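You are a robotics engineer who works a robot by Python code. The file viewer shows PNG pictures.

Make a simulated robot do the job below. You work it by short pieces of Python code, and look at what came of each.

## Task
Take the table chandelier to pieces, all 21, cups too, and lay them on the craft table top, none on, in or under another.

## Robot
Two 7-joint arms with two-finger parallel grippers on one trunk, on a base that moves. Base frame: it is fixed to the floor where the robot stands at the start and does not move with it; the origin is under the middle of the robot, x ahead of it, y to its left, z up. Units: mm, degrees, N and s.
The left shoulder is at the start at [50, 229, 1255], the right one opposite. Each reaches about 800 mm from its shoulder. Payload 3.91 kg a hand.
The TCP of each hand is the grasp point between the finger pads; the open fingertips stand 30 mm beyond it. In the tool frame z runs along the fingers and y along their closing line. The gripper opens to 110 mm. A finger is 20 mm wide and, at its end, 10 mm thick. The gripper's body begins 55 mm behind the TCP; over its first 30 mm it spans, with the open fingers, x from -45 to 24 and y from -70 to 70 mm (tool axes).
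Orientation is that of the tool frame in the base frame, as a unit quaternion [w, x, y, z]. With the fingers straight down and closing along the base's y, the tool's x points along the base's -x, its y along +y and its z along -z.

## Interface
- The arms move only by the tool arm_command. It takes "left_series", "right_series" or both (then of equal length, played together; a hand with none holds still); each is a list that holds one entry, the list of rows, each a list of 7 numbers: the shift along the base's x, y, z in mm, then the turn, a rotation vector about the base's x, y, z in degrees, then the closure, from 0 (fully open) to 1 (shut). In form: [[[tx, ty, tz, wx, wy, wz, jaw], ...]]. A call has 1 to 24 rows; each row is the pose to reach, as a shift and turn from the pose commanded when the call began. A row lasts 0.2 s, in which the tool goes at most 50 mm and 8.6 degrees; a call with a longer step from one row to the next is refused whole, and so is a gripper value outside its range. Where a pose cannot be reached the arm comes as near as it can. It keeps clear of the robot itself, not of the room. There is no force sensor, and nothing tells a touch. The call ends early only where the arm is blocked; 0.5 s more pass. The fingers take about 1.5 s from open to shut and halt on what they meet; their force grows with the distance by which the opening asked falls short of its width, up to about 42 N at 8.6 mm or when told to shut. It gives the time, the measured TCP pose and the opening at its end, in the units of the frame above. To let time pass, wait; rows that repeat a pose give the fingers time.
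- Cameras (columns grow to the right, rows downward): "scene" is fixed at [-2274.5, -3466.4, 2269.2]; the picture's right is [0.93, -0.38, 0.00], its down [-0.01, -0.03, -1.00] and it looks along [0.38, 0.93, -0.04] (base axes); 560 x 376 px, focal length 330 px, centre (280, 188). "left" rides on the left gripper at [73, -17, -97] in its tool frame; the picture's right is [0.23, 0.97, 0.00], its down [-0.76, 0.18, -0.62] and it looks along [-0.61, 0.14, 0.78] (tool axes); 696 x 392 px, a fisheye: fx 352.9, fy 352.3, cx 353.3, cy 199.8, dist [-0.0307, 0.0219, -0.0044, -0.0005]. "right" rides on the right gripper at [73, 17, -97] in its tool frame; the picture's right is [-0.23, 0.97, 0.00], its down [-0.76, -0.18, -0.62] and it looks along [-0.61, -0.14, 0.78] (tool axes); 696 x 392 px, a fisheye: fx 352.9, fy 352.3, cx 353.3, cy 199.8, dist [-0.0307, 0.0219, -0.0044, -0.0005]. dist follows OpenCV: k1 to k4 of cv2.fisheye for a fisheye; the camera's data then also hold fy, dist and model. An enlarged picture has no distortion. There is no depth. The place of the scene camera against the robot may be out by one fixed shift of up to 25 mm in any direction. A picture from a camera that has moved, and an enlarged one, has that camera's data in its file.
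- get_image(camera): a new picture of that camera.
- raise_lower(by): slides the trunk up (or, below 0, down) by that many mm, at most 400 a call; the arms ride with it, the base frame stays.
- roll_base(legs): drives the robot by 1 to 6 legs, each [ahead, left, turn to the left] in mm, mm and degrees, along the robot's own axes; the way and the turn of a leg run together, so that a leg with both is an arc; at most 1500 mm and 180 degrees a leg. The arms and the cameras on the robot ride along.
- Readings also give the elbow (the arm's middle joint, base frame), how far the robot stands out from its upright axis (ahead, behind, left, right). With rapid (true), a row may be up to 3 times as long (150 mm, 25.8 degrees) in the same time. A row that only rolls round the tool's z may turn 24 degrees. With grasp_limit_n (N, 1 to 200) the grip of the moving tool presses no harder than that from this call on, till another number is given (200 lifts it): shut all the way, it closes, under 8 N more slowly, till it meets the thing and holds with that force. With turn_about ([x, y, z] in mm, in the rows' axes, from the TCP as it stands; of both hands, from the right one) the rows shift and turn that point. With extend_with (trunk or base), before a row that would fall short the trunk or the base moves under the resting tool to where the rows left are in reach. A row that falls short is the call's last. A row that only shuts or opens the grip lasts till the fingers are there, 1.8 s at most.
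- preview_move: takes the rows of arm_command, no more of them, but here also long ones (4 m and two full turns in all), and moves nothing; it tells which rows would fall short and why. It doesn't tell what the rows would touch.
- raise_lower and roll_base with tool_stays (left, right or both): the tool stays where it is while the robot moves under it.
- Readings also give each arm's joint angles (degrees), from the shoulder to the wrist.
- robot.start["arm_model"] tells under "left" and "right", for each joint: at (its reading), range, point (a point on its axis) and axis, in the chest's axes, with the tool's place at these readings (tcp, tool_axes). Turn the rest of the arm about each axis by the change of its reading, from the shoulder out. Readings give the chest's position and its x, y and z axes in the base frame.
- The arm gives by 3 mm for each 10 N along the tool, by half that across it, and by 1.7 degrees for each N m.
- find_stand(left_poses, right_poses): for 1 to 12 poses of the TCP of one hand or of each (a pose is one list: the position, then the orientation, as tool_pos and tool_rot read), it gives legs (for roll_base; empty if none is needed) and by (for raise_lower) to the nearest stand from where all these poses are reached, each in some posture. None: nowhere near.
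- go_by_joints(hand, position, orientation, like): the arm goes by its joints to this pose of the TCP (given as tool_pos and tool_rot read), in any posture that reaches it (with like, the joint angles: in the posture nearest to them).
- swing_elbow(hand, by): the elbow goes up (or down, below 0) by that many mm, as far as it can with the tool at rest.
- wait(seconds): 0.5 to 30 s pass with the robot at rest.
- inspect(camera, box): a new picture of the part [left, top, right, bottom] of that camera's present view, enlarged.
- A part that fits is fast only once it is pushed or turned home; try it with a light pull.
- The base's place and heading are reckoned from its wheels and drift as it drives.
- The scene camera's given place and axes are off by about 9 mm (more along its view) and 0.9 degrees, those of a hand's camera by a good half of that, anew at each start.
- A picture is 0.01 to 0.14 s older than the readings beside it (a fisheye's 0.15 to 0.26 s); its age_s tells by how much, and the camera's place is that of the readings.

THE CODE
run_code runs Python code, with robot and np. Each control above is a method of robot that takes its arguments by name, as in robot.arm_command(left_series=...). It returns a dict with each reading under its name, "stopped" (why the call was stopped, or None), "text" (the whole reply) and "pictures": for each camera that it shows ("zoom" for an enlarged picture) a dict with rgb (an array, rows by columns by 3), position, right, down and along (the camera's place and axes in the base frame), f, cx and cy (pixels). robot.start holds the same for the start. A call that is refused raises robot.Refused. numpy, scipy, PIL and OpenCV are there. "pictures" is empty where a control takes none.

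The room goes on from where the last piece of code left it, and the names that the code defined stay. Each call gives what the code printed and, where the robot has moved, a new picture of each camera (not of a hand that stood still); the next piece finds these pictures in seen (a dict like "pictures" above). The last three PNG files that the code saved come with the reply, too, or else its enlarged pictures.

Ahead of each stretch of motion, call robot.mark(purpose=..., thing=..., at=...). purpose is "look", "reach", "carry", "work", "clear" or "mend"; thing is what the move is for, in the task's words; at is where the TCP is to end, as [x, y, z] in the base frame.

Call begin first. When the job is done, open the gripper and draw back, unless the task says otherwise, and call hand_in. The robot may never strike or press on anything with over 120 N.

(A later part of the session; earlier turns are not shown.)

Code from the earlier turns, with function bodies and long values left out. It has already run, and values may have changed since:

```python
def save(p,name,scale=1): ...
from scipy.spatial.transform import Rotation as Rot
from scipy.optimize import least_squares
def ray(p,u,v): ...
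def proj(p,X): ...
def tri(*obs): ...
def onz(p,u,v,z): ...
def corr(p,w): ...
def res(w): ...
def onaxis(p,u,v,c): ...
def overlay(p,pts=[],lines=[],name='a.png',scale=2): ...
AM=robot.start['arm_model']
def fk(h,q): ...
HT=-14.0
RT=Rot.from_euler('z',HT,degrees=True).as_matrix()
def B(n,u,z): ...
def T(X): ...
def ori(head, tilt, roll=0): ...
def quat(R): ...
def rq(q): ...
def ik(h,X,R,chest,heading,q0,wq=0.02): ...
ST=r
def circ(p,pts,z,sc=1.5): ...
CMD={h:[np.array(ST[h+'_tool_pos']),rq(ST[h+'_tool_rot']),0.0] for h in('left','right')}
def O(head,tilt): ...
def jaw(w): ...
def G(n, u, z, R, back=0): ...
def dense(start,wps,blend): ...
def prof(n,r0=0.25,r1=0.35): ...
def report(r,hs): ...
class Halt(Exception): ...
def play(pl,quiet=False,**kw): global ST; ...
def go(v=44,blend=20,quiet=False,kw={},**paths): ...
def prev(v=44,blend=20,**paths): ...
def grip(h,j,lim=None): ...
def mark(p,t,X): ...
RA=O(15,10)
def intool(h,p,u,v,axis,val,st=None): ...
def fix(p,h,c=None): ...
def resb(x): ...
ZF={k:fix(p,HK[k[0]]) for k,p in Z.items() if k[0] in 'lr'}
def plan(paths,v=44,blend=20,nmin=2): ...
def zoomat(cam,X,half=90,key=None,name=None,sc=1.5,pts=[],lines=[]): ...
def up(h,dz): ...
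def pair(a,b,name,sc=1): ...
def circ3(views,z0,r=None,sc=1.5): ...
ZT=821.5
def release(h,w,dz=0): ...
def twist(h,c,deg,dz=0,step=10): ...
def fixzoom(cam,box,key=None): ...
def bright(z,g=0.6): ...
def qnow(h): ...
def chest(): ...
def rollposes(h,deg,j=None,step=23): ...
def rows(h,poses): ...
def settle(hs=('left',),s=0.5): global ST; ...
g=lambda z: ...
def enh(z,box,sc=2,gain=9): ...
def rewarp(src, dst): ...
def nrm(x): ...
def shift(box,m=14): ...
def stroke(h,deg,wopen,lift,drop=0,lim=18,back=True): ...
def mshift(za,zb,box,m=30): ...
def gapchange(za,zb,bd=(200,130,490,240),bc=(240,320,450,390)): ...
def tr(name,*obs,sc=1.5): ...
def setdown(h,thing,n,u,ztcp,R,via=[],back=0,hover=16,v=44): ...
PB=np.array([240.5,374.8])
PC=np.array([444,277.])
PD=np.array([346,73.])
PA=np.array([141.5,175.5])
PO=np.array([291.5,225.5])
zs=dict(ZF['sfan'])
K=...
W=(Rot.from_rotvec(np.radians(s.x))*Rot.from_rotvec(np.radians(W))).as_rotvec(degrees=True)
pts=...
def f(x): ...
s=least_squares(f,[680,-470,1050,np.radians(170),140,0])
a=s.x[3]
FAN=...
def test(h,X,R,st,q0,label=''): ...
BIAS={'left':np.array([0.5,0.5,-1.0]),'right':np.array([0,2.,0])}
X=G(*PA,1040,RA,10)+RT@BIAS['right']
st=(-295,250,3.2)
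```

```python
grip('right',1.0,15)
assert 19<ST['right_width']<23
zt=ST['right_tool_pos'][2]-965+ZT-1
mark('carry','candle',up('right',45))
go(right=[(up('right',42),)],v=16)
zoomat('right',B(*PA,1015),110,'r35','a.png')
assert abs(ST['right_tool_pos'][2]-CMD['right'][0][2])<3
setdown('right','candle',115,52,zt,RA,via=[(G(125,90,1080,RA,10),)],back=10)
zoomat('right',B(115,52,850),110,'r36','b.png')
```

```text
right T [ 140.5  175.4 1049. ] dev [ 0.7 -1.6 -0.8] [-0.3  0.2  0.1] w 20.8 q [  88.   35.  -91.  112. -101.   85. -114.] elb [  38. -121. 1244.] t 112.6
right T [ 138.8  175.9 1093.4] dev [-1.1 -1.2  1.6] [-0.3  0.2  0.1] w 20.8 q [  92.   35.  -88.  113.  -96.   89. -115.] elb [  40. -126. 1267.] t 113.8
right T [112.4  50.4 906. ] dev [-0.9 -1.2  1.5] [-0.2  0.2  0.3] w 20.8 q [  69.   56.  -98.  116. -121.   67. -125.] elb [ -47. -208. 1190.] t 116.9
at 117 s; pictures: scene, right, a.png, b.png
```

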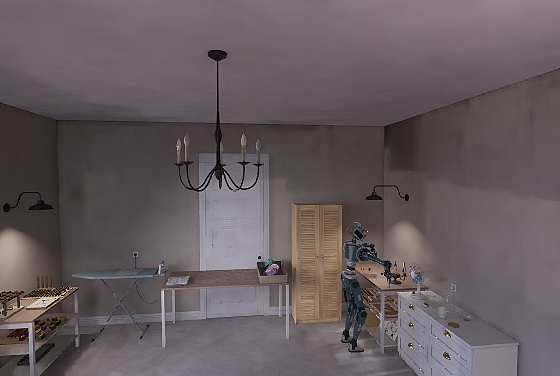

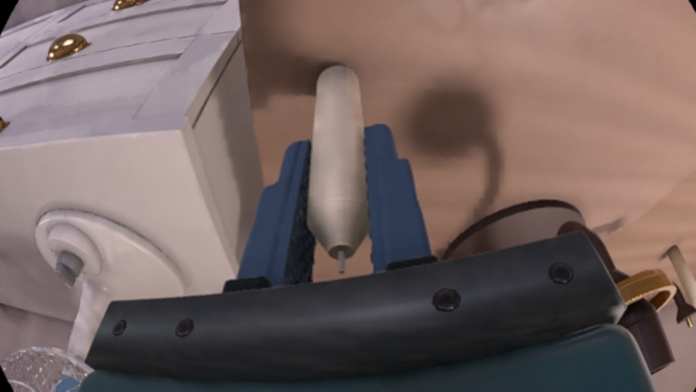

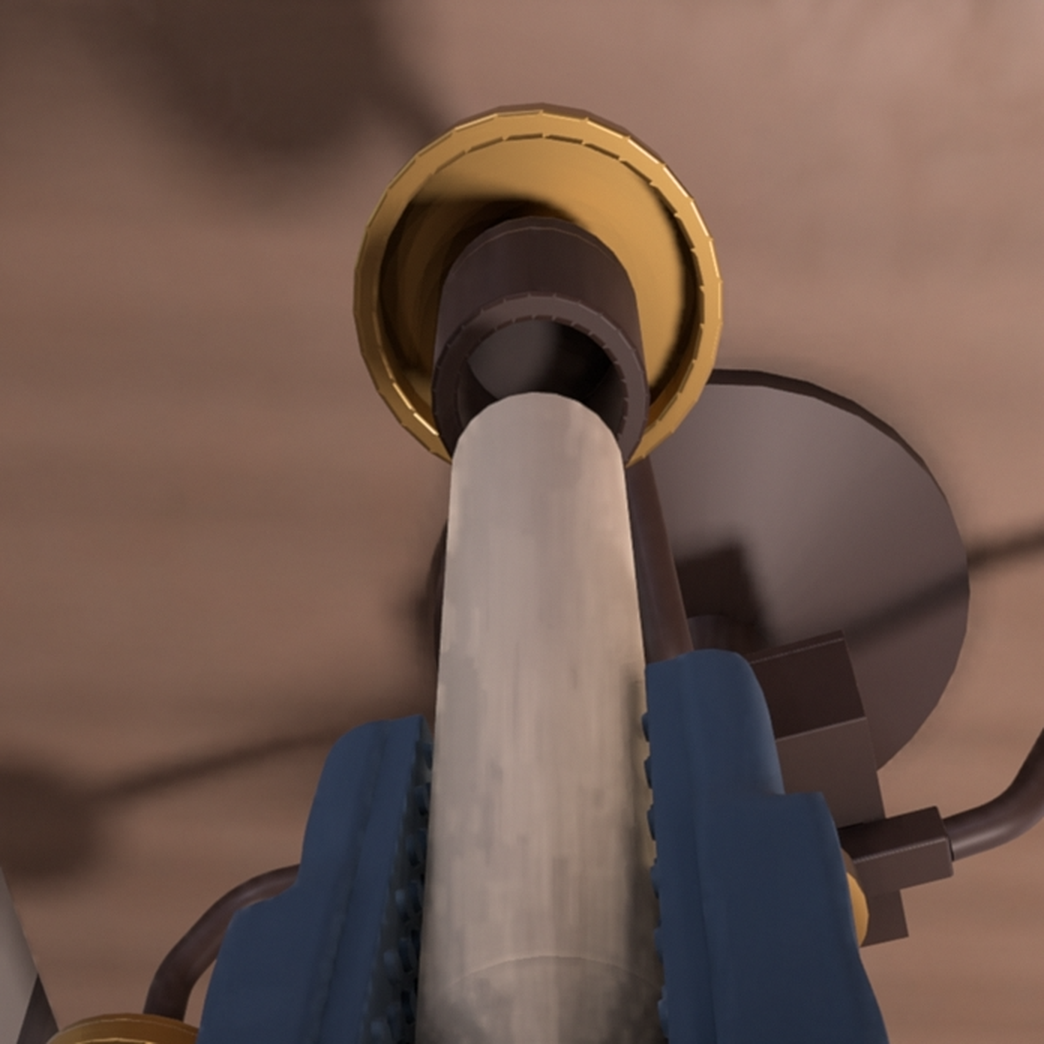

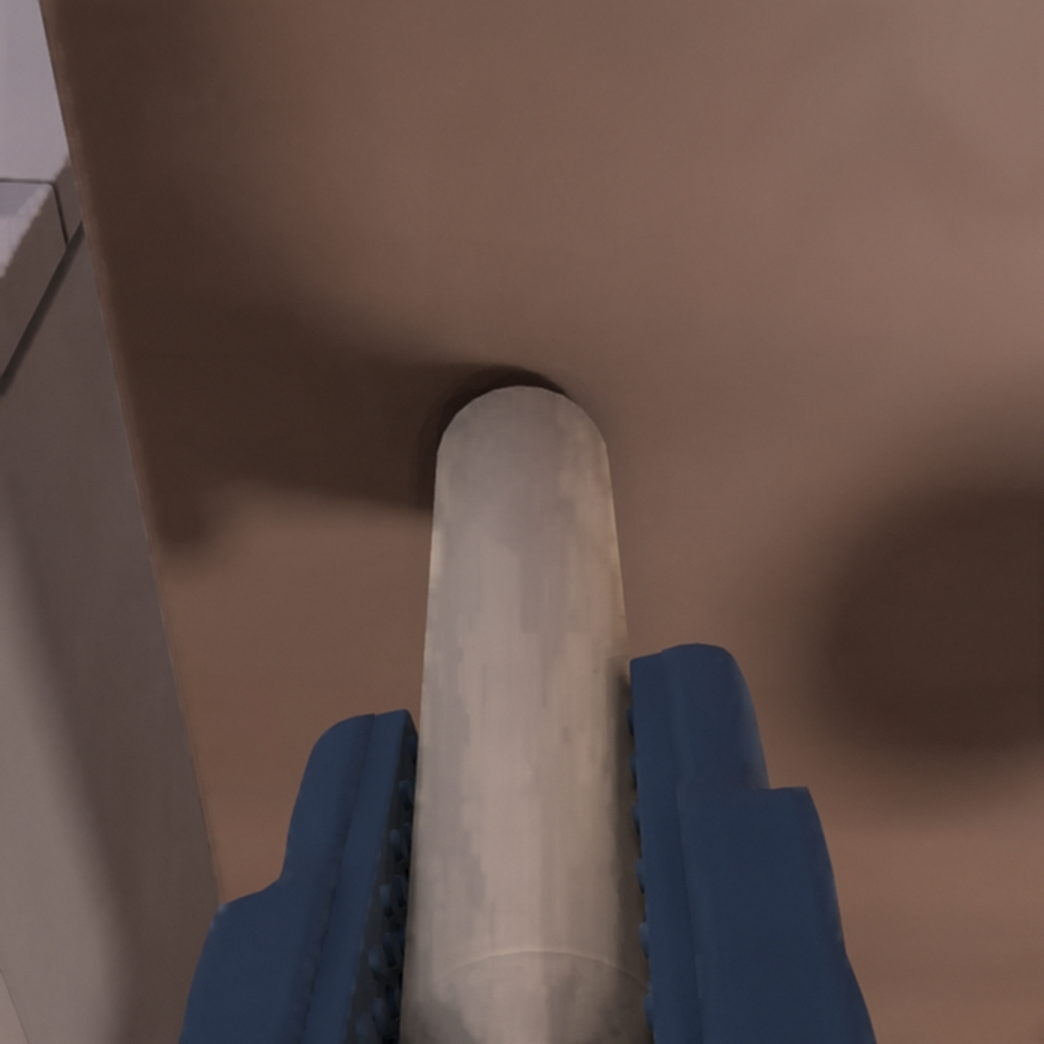

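```python
play({'right':[[up('right',-1.5),CMD['right'][1],1.0]]})
mark('clear','candle',up('right',90))
release('right',54)
RD=O(0,15)
X=G(*PD,1040,RD,80)+RT@[0,1,0]
mark('reach','candle',X)
go(right=[(up('right',105),),(G(280,68,1135,RD,0),RD),(X,)],blend=25)
zoomat('right',B(*PD,1025),110,'r37','a.png',pts=[B(*PD,1070),B(*PD,986.5)])
```

```text
right T [112.4  50.  906. ] dev [-0.9 -1.6  3. ] [-0.2  0.2  0.1] w 20.8 q [  69.   56.  -98.  116. -121.   67. -125.] elb [ -47. -208. 1190.] t 117.3
right T [ 323.7   73.1 1117.3] dev [-1.6 -0.9  0. ] [0.1 0.2 0.1] w 53.9 q [  92.   33.  -86.   73. -100.   85. -137.] elb [  42. -116. 1274.] t 121.1
at 121 s; pictures: scene, right, a.png
```

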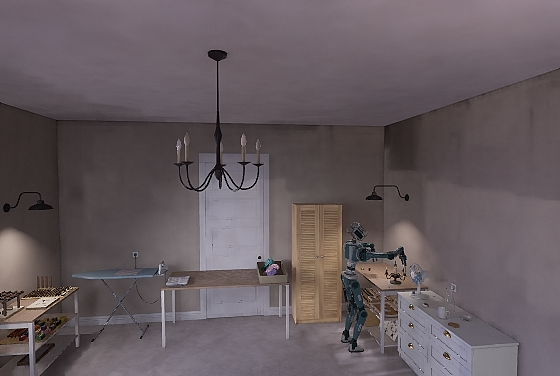

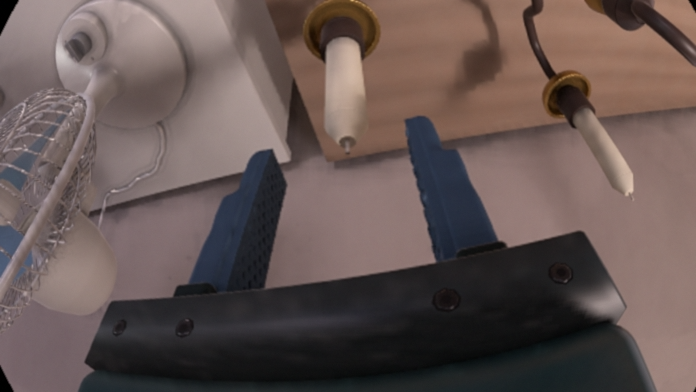

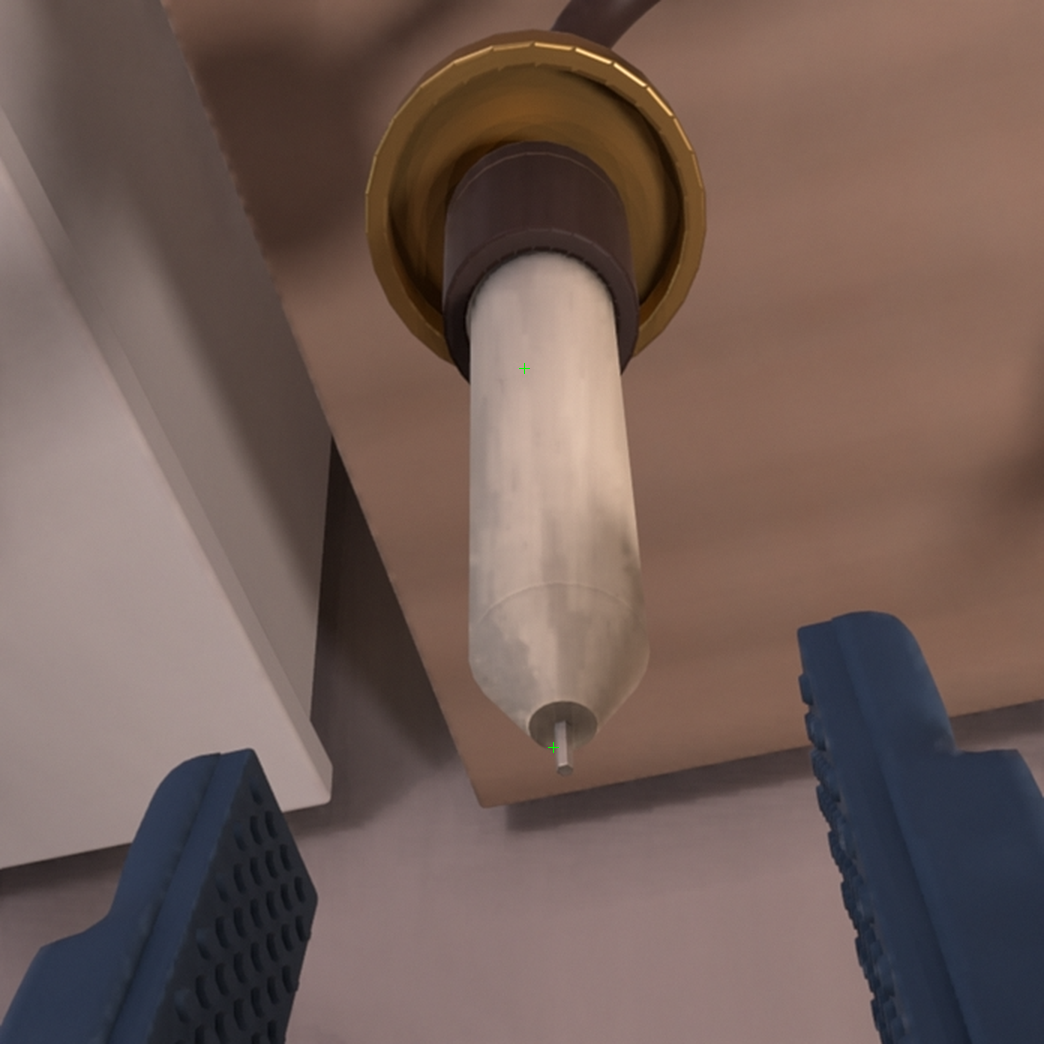

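```python
d1=circ3({'r37':[(366,220),(400,110),(497,46),(575,48),(668,105),(706,205),(672,320),(415,335)]},957,27.8)
d2=circ3({'r37':[(443,320),(470,255),(535,230),(610,255),(638,320),(460,370),(628,362)]},986,14.8)
print(d1,d2,circ(ZF['r37'],[(443,320),(470,255),(535,230),(610,255),(638,320),(460,370),(628,362)],985.5)[0],T(onz(ZF['r37'],562/1.5,725/1.5,1068.5)))
PD=circ(ZF['r37'],[(443,320),(470,255),(535,230),(610,255),(638,320),(460,370),(628,362)],985.5)[0][:2]
X=G(*PD,1040,RD,10)+RT@[1,1,0]
mark('reach','candle',X)
go(right=[(X,)],v=30)
zoomat('right',B(*PD,1025),130,'r38','a.png',pts=[B(*PD,1068.5),B(*PD,985.5)])
```

```text
(array([340.4,  78. , 956.7,  27.8]), np.float64(0.3)) (array([341.2,  77. , 984.5,  14.8]), np.float64(0.3)) [340.6  77.1 985.5  14.7] [ 344.1   74.6 1068.5]
right T [ 337.6   77.2 1049.8] dev [-1.5 -1.   0.1] [-0.   0.2 -0. ] w 53.9 q [  86.   31.  -88.   69. -103.   78. -138.] elb [  47. -106. 1240.] t 122.2
at 122 s; pictures: scene, right, a.png
```

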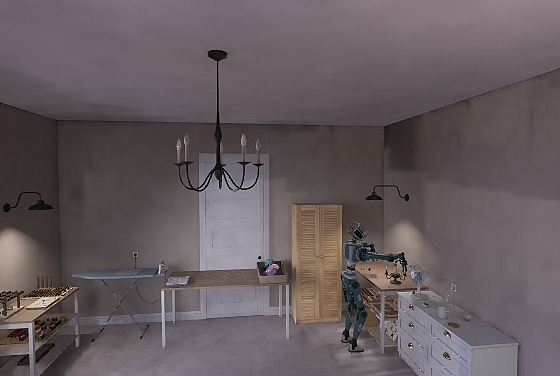

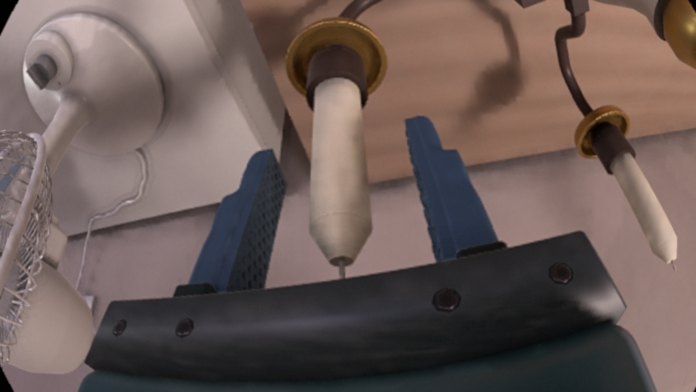

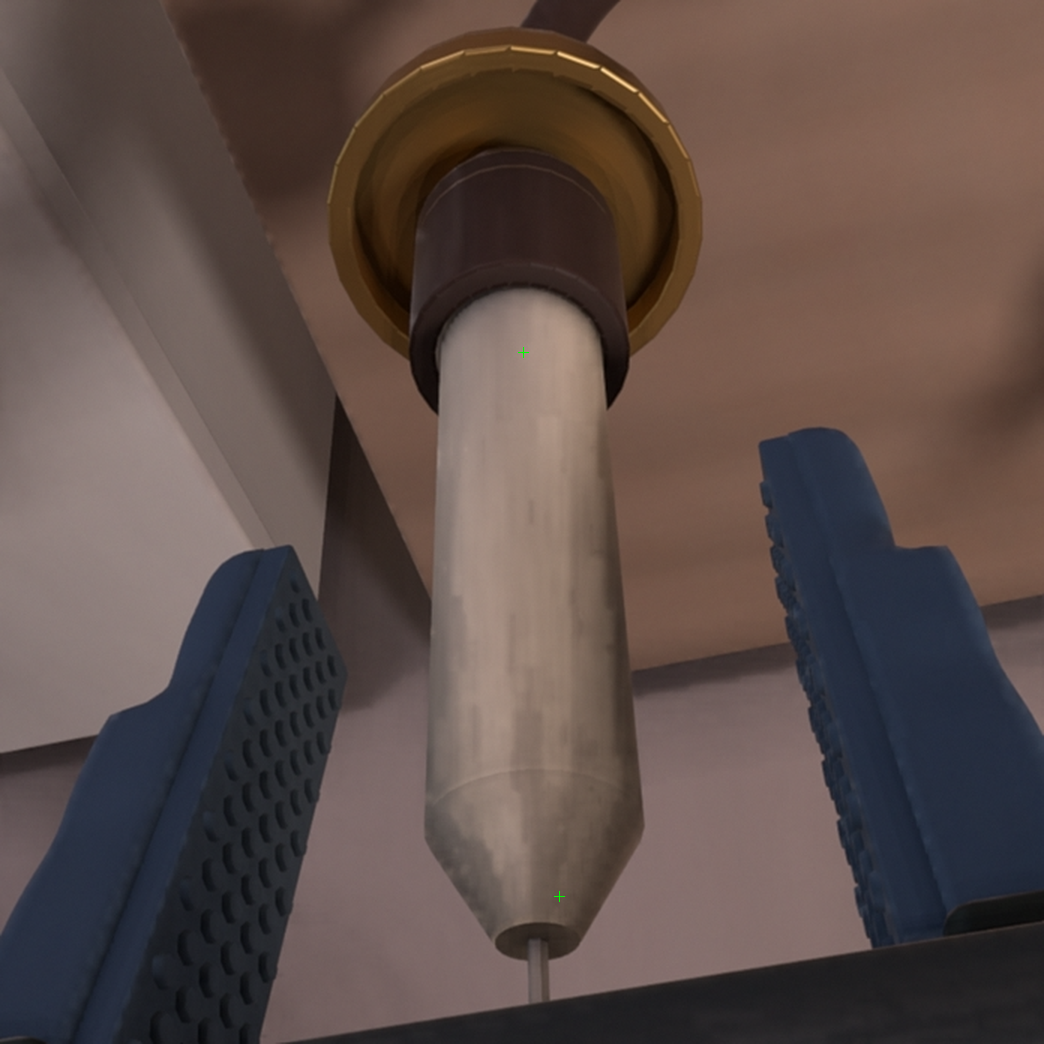

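```python
grip('right',1.0,15)
assert 19<ST['right_width']<23
zt=ST['right_tool_pos'][2]-965+ZT-1.5
mark('carry','candle',up('right',42))
go(right=[(up('right',42),)],v=16)
assert abs(ST['right_tool_pos'][2]-CMD['right'][0][2])<3
zoomat('right',B(*PD,1005),110,'r39','a.png')
setdown('right','candle',55,60,zt,RD,via=[(G(55,60,1065,RD,10),)],back=10)
zoomat('right',B(55,60,860),130,'r40','b.png')
```

```text
right T [ 337.6   77.1 1049.9] dev [-1.4 -1.1  0.2] [-0.   0.2 -0. ] w 21.1 q [  86.   31.  -88.   69. -103.   78. -138.] elb [  48. -105. 1239.] t 125.1
right T [ 336.9   77.4 1091.9] dev [-2.1 -0.7  0.2] [-0.   0.1 -0. ] w 21.1 q [  90.   31.  -86.   69. -101.   82. -138.] elb [  47. -105. 1259.] t 126.2
right T [ 52.6  57.  906.3] dev [ 0.2 -3.   1.4] [-0.   0.2 -0. ] w 21.1 q [  66.   58. -103.  130. -138.   72.  -95.] elb [ -57. -223. 1184.] t 130.4
at 130 s; pictures: scene, right, a.png, b.png
```

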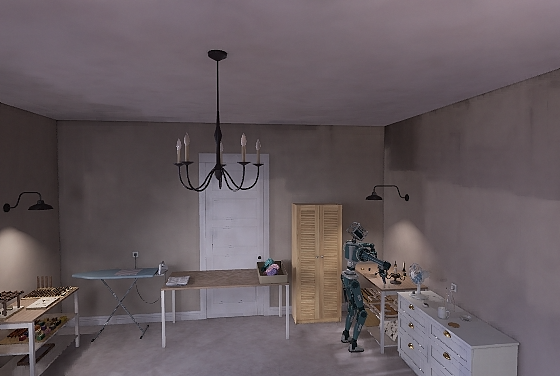

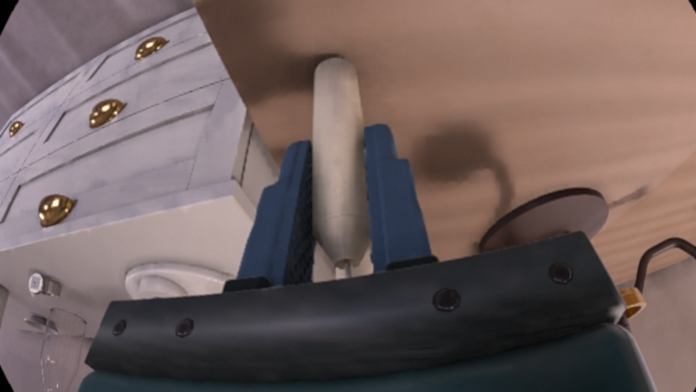

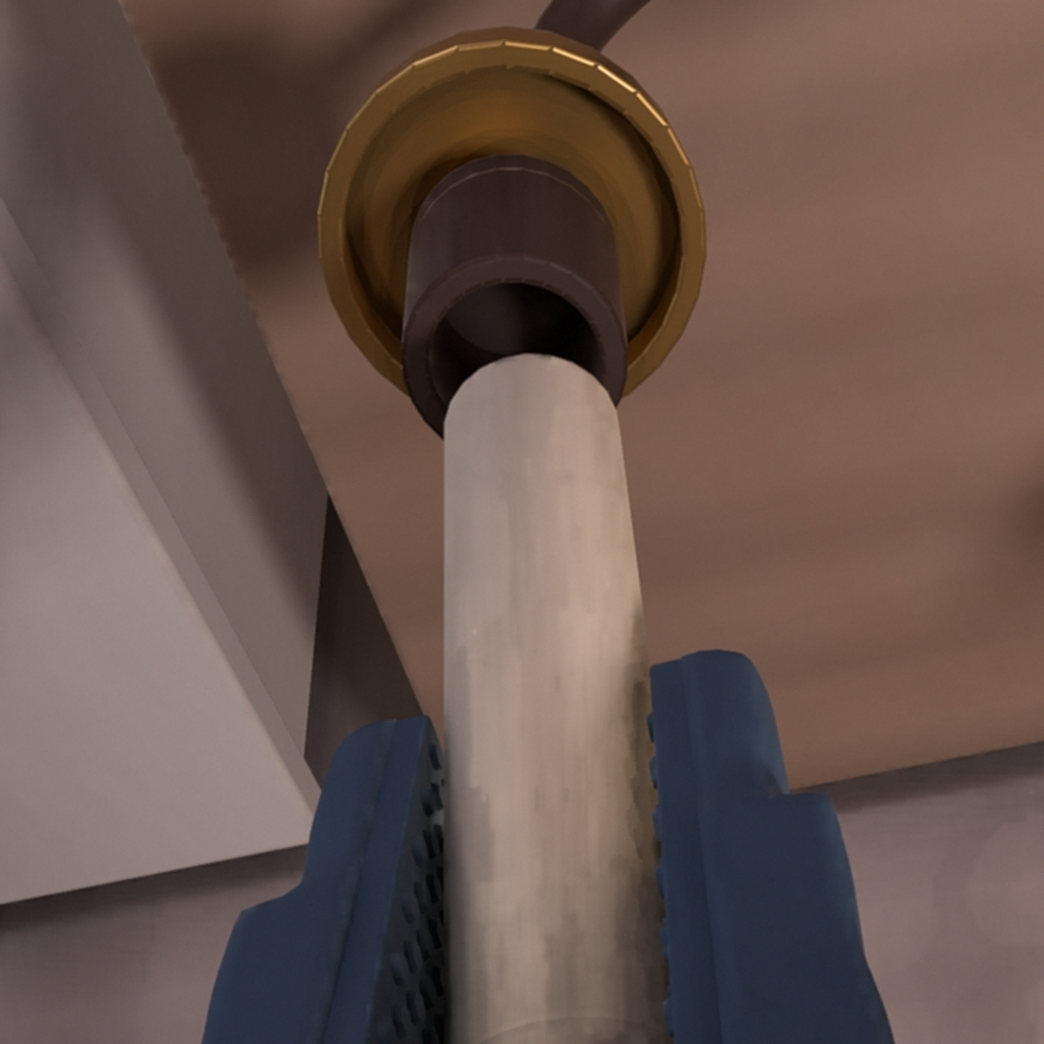

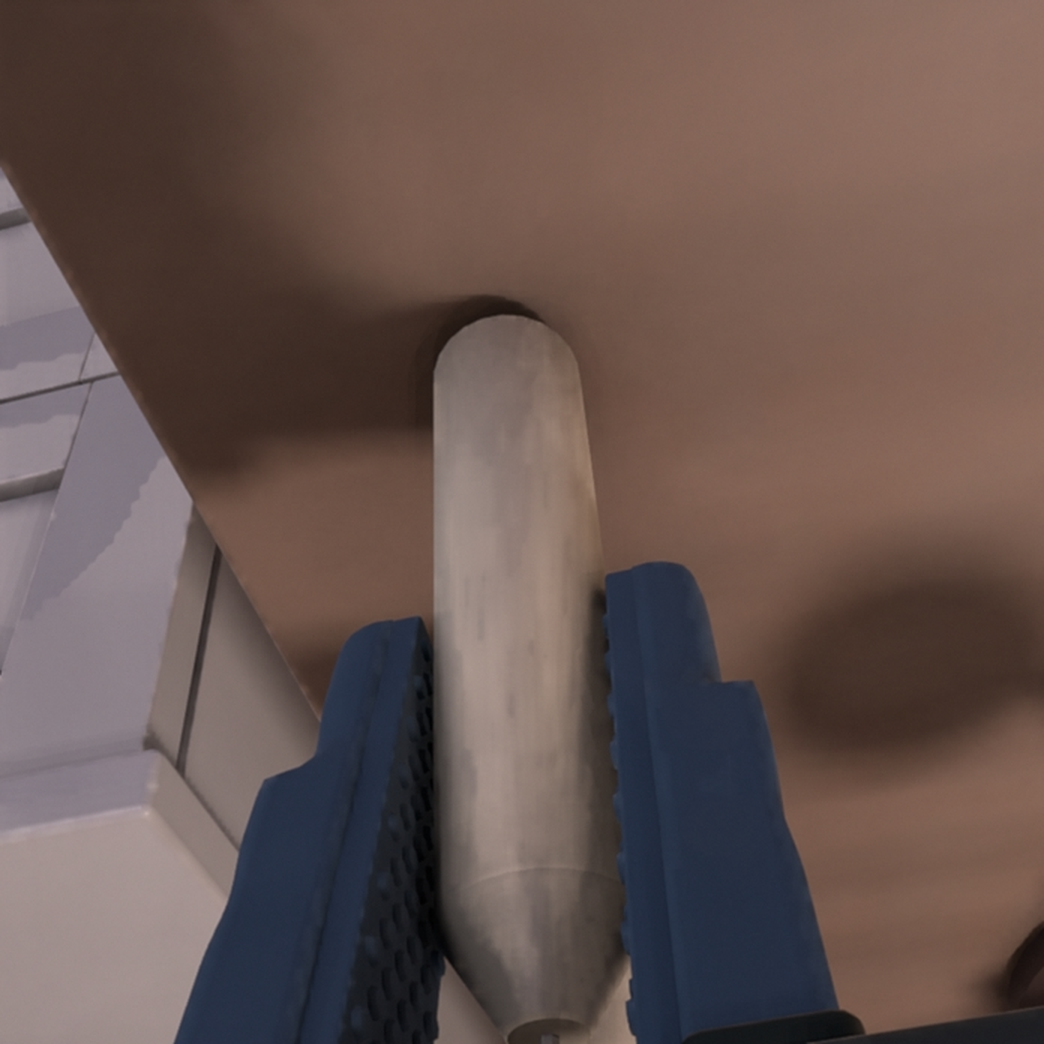

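```python
q,e,P=ik('right',B(*PD,993),O(0,0),*chest(),np.array([86,31,-88,60,-100,85,-138]));print(q,e)
h0=-(158-q[6]);print(h0)
mark('clear','candle',up('right',90))
release('right',50)
X=B(*PD,1035)+RT@[1,1,0]
path=[(up('right',95),),(B(140,65,1050),O(h0/3,5)),(B(250,72,1055),O(h0*2/3,0)),(X,O(h0,0))]
prev(right=path+[(X-[0,0,42],)],blend=25)
mark('reach','cup',X)
go(right=path,blend=25)
zoomat('right',B(*PD,975),100,'r41','a.png',pts=[B(*PD,985.5)])
```

```text
[  81.    19.3  -86.8   43.8  -96.    84.  -152.3] 0.0093484243030275
-310.26953330943525
57 every row is in reach
right T [ 341.2   76.3 1036. ] dev [-0.4 -1.8  1. ] [0.  0.2 0. ] w 50.0 q [  80.   19.  -71.   45. -108.   94.  157.] elb [  65.  -45. 1212.] t 143.7
at 144 s; pictures: scene, right, a.png
```

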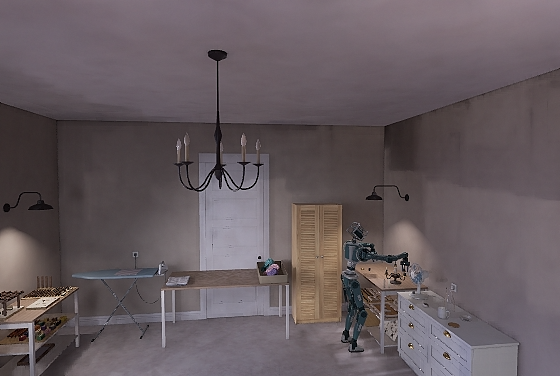

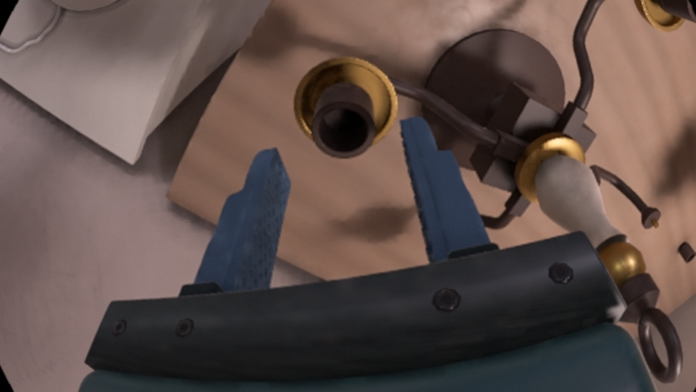

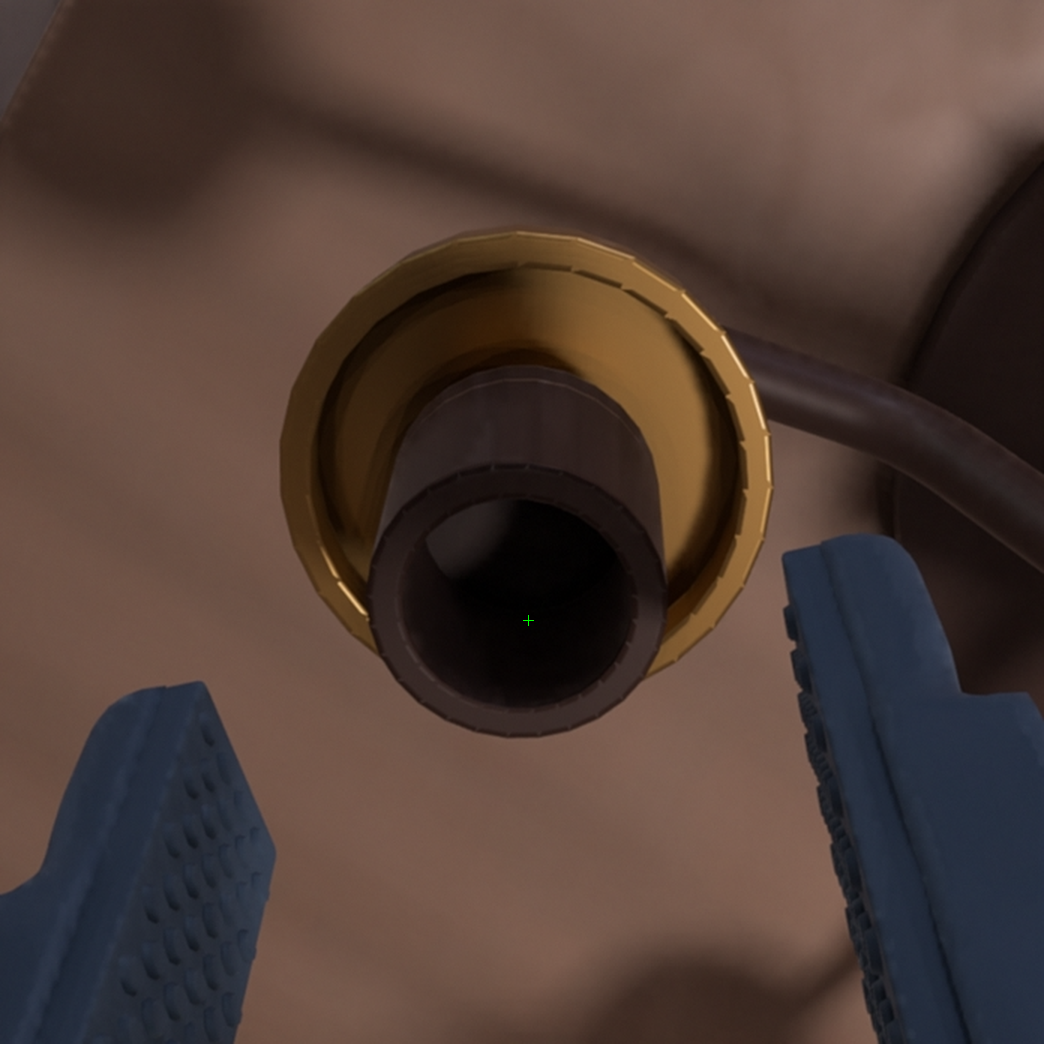

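```python
c=circ3({'r41':[(369,600),(400,512),(495,466),(590,484),(652,548),(666,615),(610,708),(520,738),(420,705)]},985.5,14.8);print(c)
c2=circ(ZF['r41'],[(369,600),(400,512),(495,466),(590,484),(652,548),(666,615),(610,708),(520,738),(420,705)],985.5)[0];print(c2)
PD=(c[0][:2]+c2[:2])/2
def dev(h): return np.array(ST[h+'_tool_pos'])-CMD[h][0]
X=B(*PD,993)-dev('right')*[0.7,0.7,0]
mark('reach','cup',X)
go(right=[(X,)],v=22)
BOX={'left':[280,50,425,195],'right':[270,50,415,195]}
def snap(h):
    robot.get_image(camera=h);return fixzoom(h,BOX[h])
mark('work','cup',X+[0,0,7])
grip('right',1.0,18)
s0_=snap('right')
play({'right':rollposes('right',320)})
s1_=snap('right');pair(bright(s0_),bright(s1_),'a.png')
```

```text
(array([340.3,  75.4, 985.6,  14.8]), np.float64(0.2))
[340.3  75.4 985.5  14.8]
right T [340.   74.9 992.1] dev [-0.6 -1.8 -0.9] [0.  0.2 0. ] w 50.0 q [  76.   18.  -72.   44. -109.   89.  157.] elb [  62.  -41. 1194.] t 144.6
right T [339.8  74.7 992.2] dev [-0.8 -2.  -0.8] [ 0.3  0.4 -0.1] w 29.6 q [  76.   18.  -72.   44. -109.   89.  156.] elb [  60.  -42. 1194.] t 146.3
right T [340.7  76.6 993.3] dev [ 0.1 -0.1  0.3] [0.6 0.  0.4] w 29.7 q [  81.   19.  -85.   44.  -97.   84. -163.] elb [  65.  -48. 1212.] t 149.8
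at 150 s; pictures: scene, right, a.png
```

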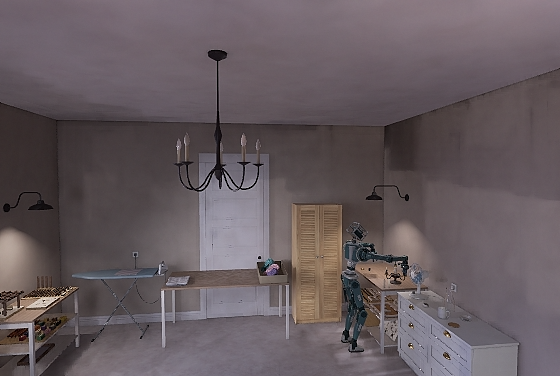

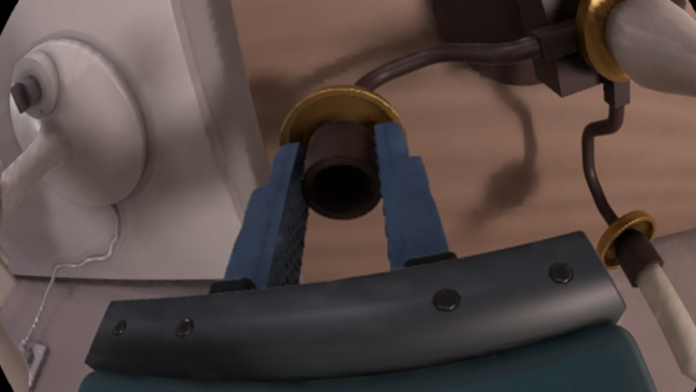

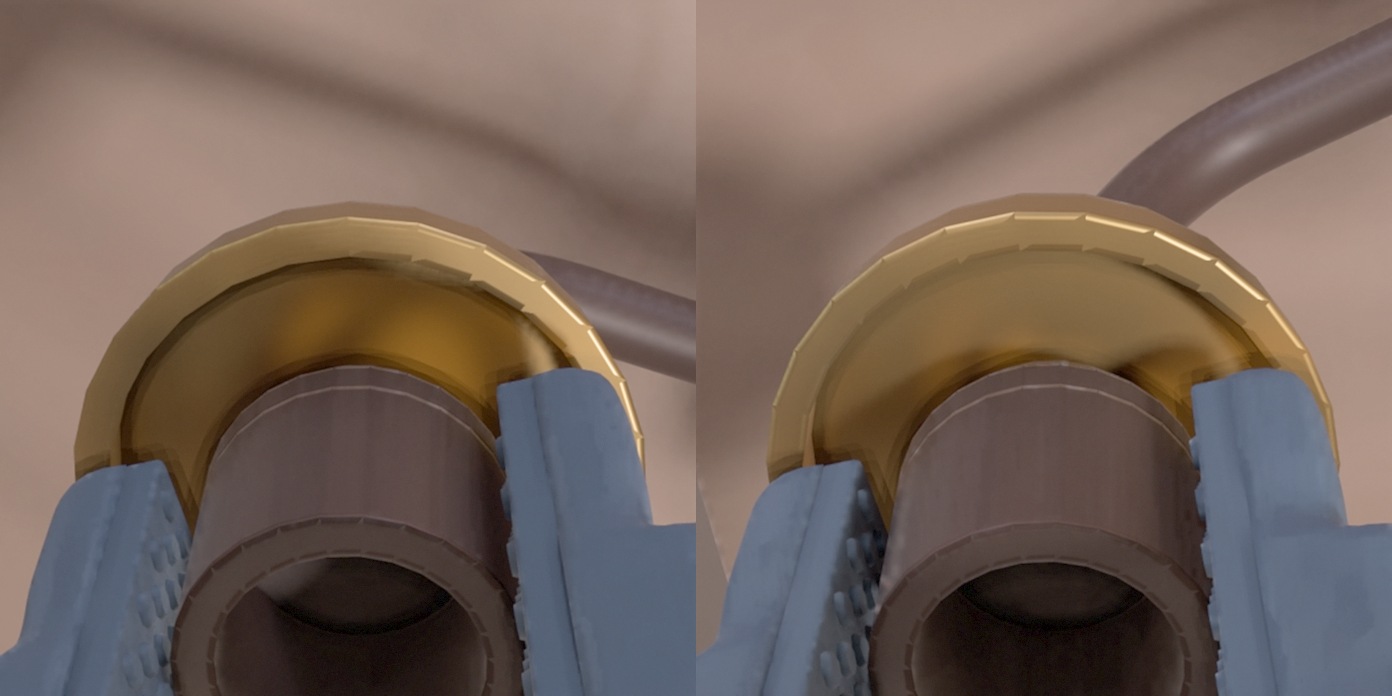

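```python
BD={'left':((200,130,490,240),(240,320,450,390)),'right':((210,180,510,280),(250,350,460,425))}
def unscrew(h,last,n,deg=320,wopen=42,liftlast=3.5):
    for i in range(n):
        stroke(h,deg,wopen,liftlast if i==n-1 else 0,-0.9)
        cur=snap(h);gc=gapchange(last,cur,*BD[h]);print('gap',gc);pair(bright(last),bright(cur),'a.png');last=cur
        if gc[0]>11 or gc[0]<1:break
    return last,gc
last,gc=unscrew('right',s1_,4)
```

```text
right T [339.   75.  995.9] dev [-1.6 -1.6  2. ] [ 0.7 -0.1  0. ] w 29.6 q [  81.   20.  -86.   44.  -96.   84. -162.] elb [  67.  -46. 1214.] t 158.8
gap (3, 0.96, 0.96)
right T [338.7  75.5 996.9] dev [-1.9 -1.2  2.1] [ 0.8 -0.1  0.4] w 28.6 q [  81.   19.  -86.   44.  -96.   84. -163.] elb [  62.  -46. 1215.] t 167.9
gap (3, 0.96, 0.93)
right T [340.   75.5 997. ] dev [-0.6 -1.2  1.3] [ 0.7 -0.1  0.1] w 29.5 q [  81.   20.  -86.   44.  -96.   84. -163.] elb [  64.  -48. 1219.] t 177.1
gap (4, 0.89, 0.95)
right T [339.5  74.7 999.2] dev [-1.1 -2.  -0.9] [0.2 0.2 0. ] w 29.7 q [  82.   19.  -86.   44.  -96.   85. -163.] elb [  66.  -43. 1221.] t 186.7
gap (29, 0.96, 0.89)
at 187 s; pictures: scene, right, a.png
```

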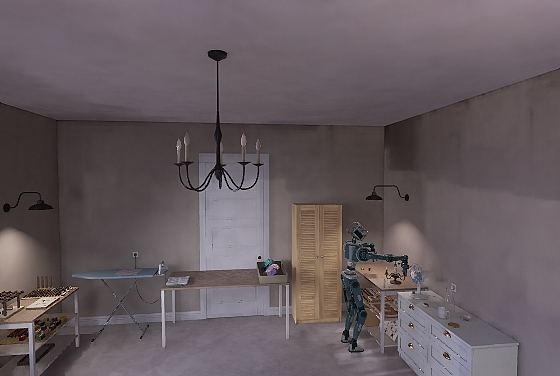

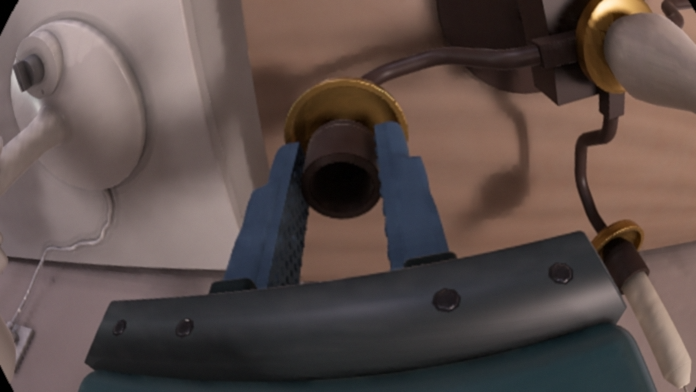

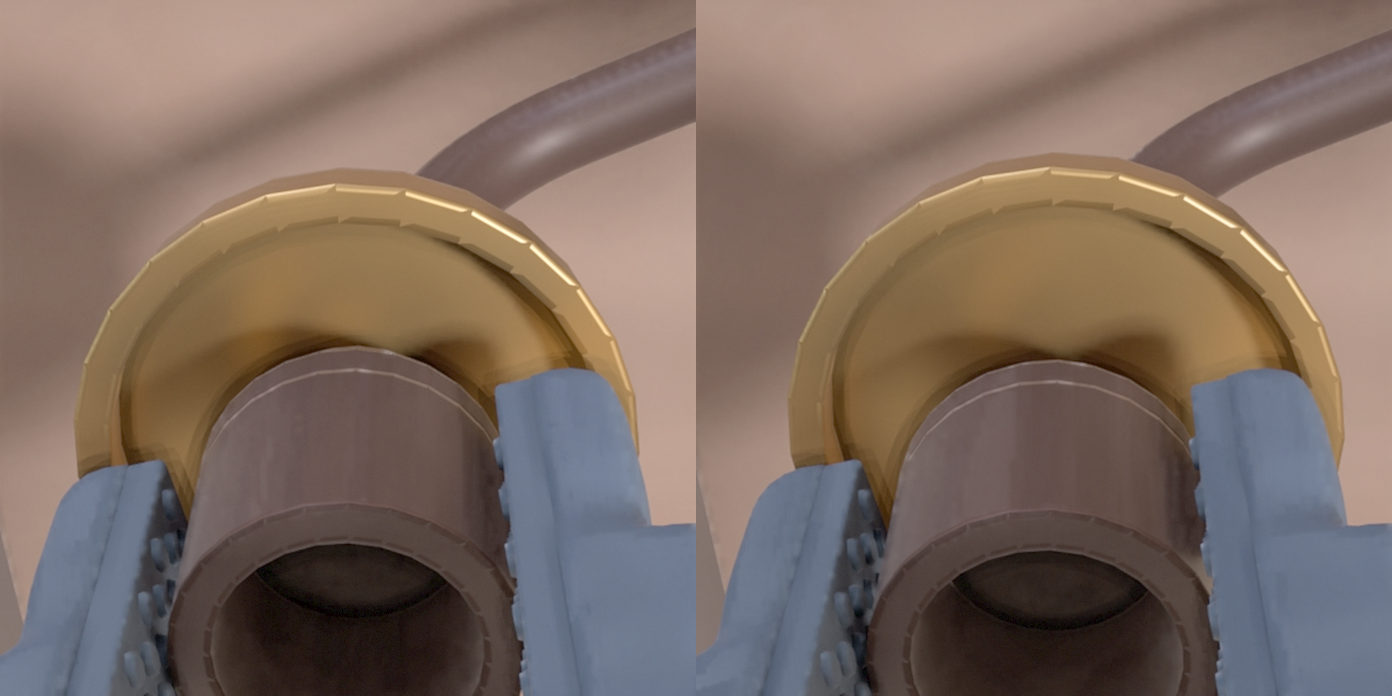

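```python
ZF['tmp']=fix(last,'right')
c=circ3({'tmp':[(174,660),(196,582),(262,527),(335,510),(420,522),(478,562)]},992,14.8,sc=1);print(c)
off=float(np.clip(ST['right_tool_pos'][2]-c[0][2],5,10))+34.5;print(off)
mark('carry','cup',up('right',48))
go(right=[(up('right',20),)],v=12,quiet=True)
setdown('right','cup',44,192,ZT+off-2,O(0,0),via=[(up('right',30),),(B(200,100,1050),O(5,0)),(B(44,192,1040),O(0,0))])
zoomat('right',B(44,192,840),110,'r42','b.png')
```

```text
(array([342.7,  74.6, 988.7,  14.8]), np.float64(0.2))
44.5
right T [ 44.7 191.2 863.9] dev [ 0.7 -0.8 -0.1] [0.1 0.2 0.2] w 29.7 q [  63.   30. -100.  109. -120.   77.  -92.] elb [  21.  -99. 1133.] t 192.0
at 192 s; pictures: scene, right, b.png
```

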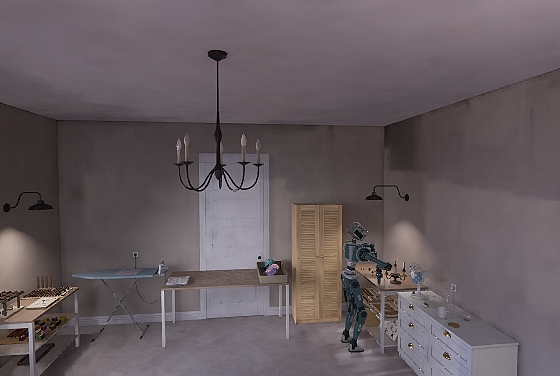

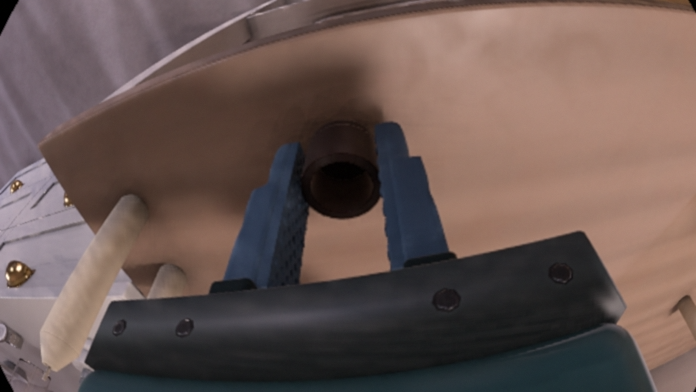

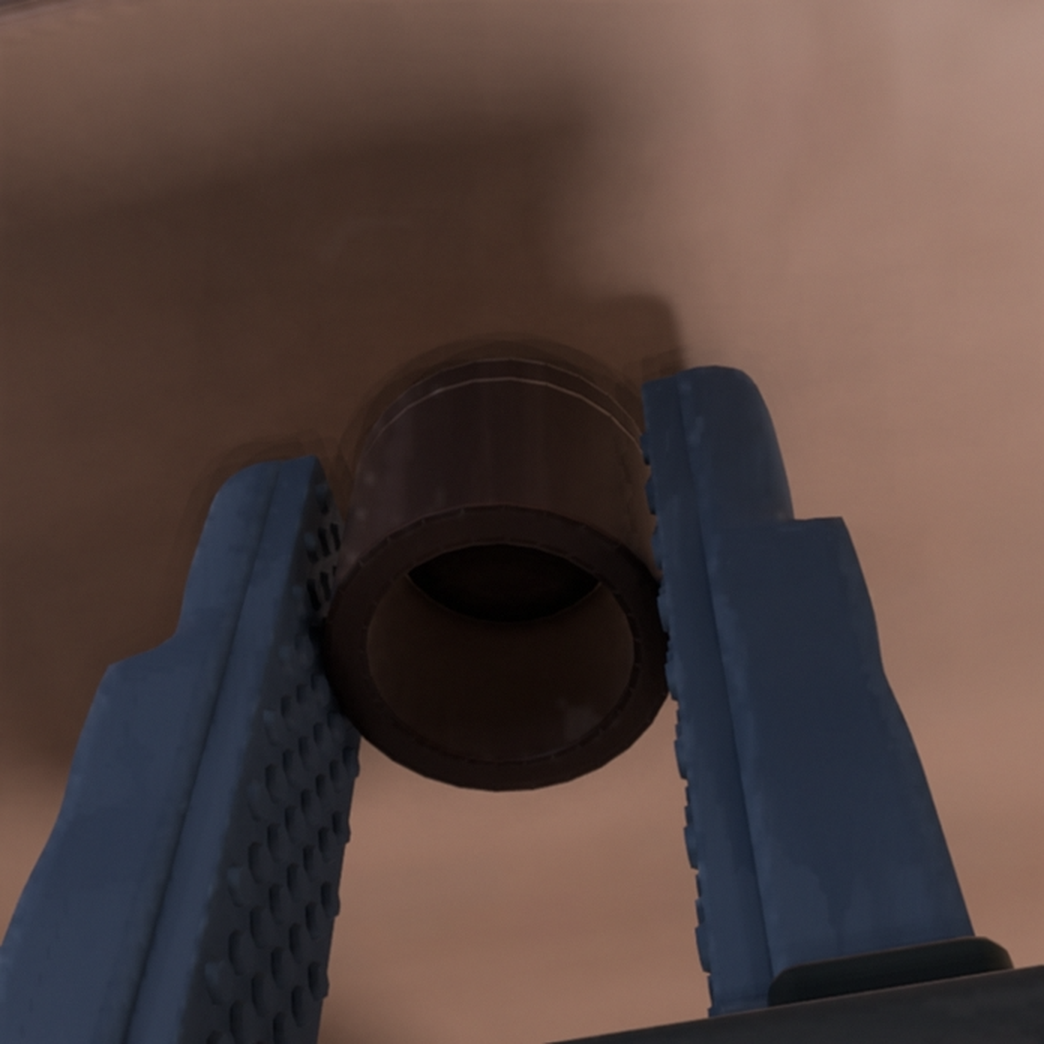

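```python
def touch(h,step=2.5,n=2,thr=1.6):
    for i in range(n):
        if dev(h)[2]>thr:break
        play({h:[[up(h,-step),CMD[h][1],CMD[h][2]]]})
touch('right',3,2)
mark('clear','cup',up('right',150))
release('right',74)
X=B(*PD,978)+RT@[0.7,1.3,0]
mark('reach','dish',X)
go(right=[(B(44,190,1030),),(B(190,100,1040),O(-5,0)),(X+[0,0,45],O(-10,0)),(X,)],blend=25)
zoomat('right',B(*PD,955),100,'r43','a.png',pts=[B(*PD,958)])
```

```text
right T [ 43.4 190.1 861.8] dev [-0.6 -1.9  0.8] [-0.3  0.2  0.1] w 29.7 q [  63.   29. -101.  109. -121.   77.  -91.] elb [  21.  -98. 1130.] t 192.7
right T [ 43.4 190.1 861.7] dev [-0.6 -1.9  3.7] [-0.2  0.3  0.2] w 29.7 q [  63.   29. -101.  109. -120.   77.  -92.] elb [  21.  -98. 1130.] t 193.1
right T [340.2  75.1 979.8] dev [-0.8 -1.6  1.8] [0.2 0.  0.1] w 74.1 q [  79.   19.  -85.   42.  -98.   83. -144.] elb [  66.  -41. 1205.] t 198.0
at 198 s; pictures: scene, right, a.png
```

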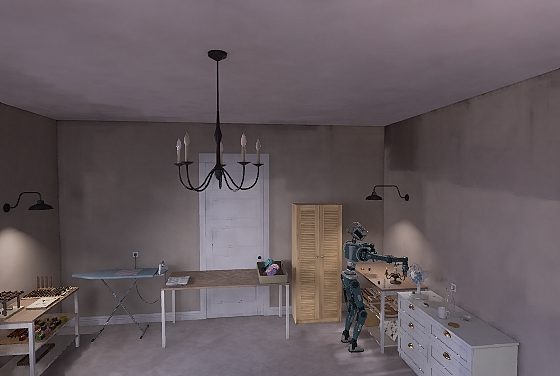

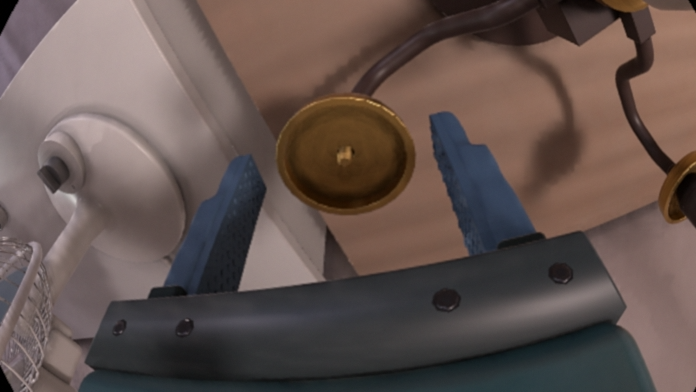

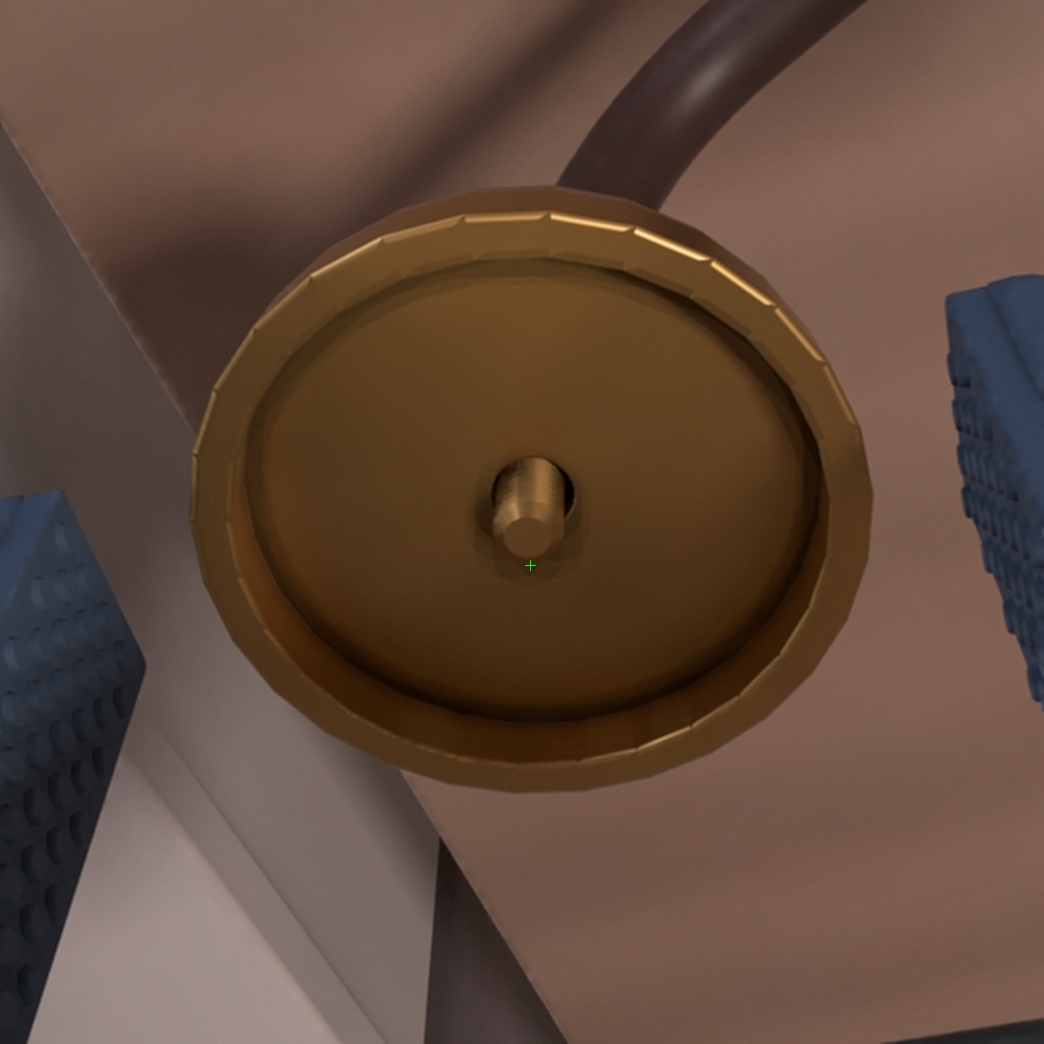

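```python
play({'right':[[up('right',-1.5),CMD['right'][1],CMD['right'][2]]]},quiet=True)
grip('right',1.0,12)
assert 53<ST['right_width']<58
mark('carry','dish',up('right',20))
go(right=[(up('right',18),)],v=12,quiet=True)
zoomat('right',B(*PD,970),100,'r44','a.png')
setdown('right','dish',50,283,850,O(0,0),via=[(up('right',40),),(B(190,105,1040),O(-5,0)),(B(50,240,1035),O(0,0))])
zoomat('right',B(50,283,825),120,'r45','b.png')
```

```text
right T [339.3  75.3 977.4] dev [-1.7 -1.4  0.9] [0.2 0.  0.2] w 54.2 q [  79.   19.  -85.   42.  -98.   83. -144.] elb [  66.  -41. 1205.] t 200.5
right T [ 50.5 282.6 850. ] dev [ 0.5 -0.4  0. ] [ 0. -0. -0.] w 0.1 q [  63.   12. -101.   94. -119.   77.  -88.] elb [  43.  -10. 1119.] t 206.5
at 206 s; pictures: scene, right, a.png, b.png
```

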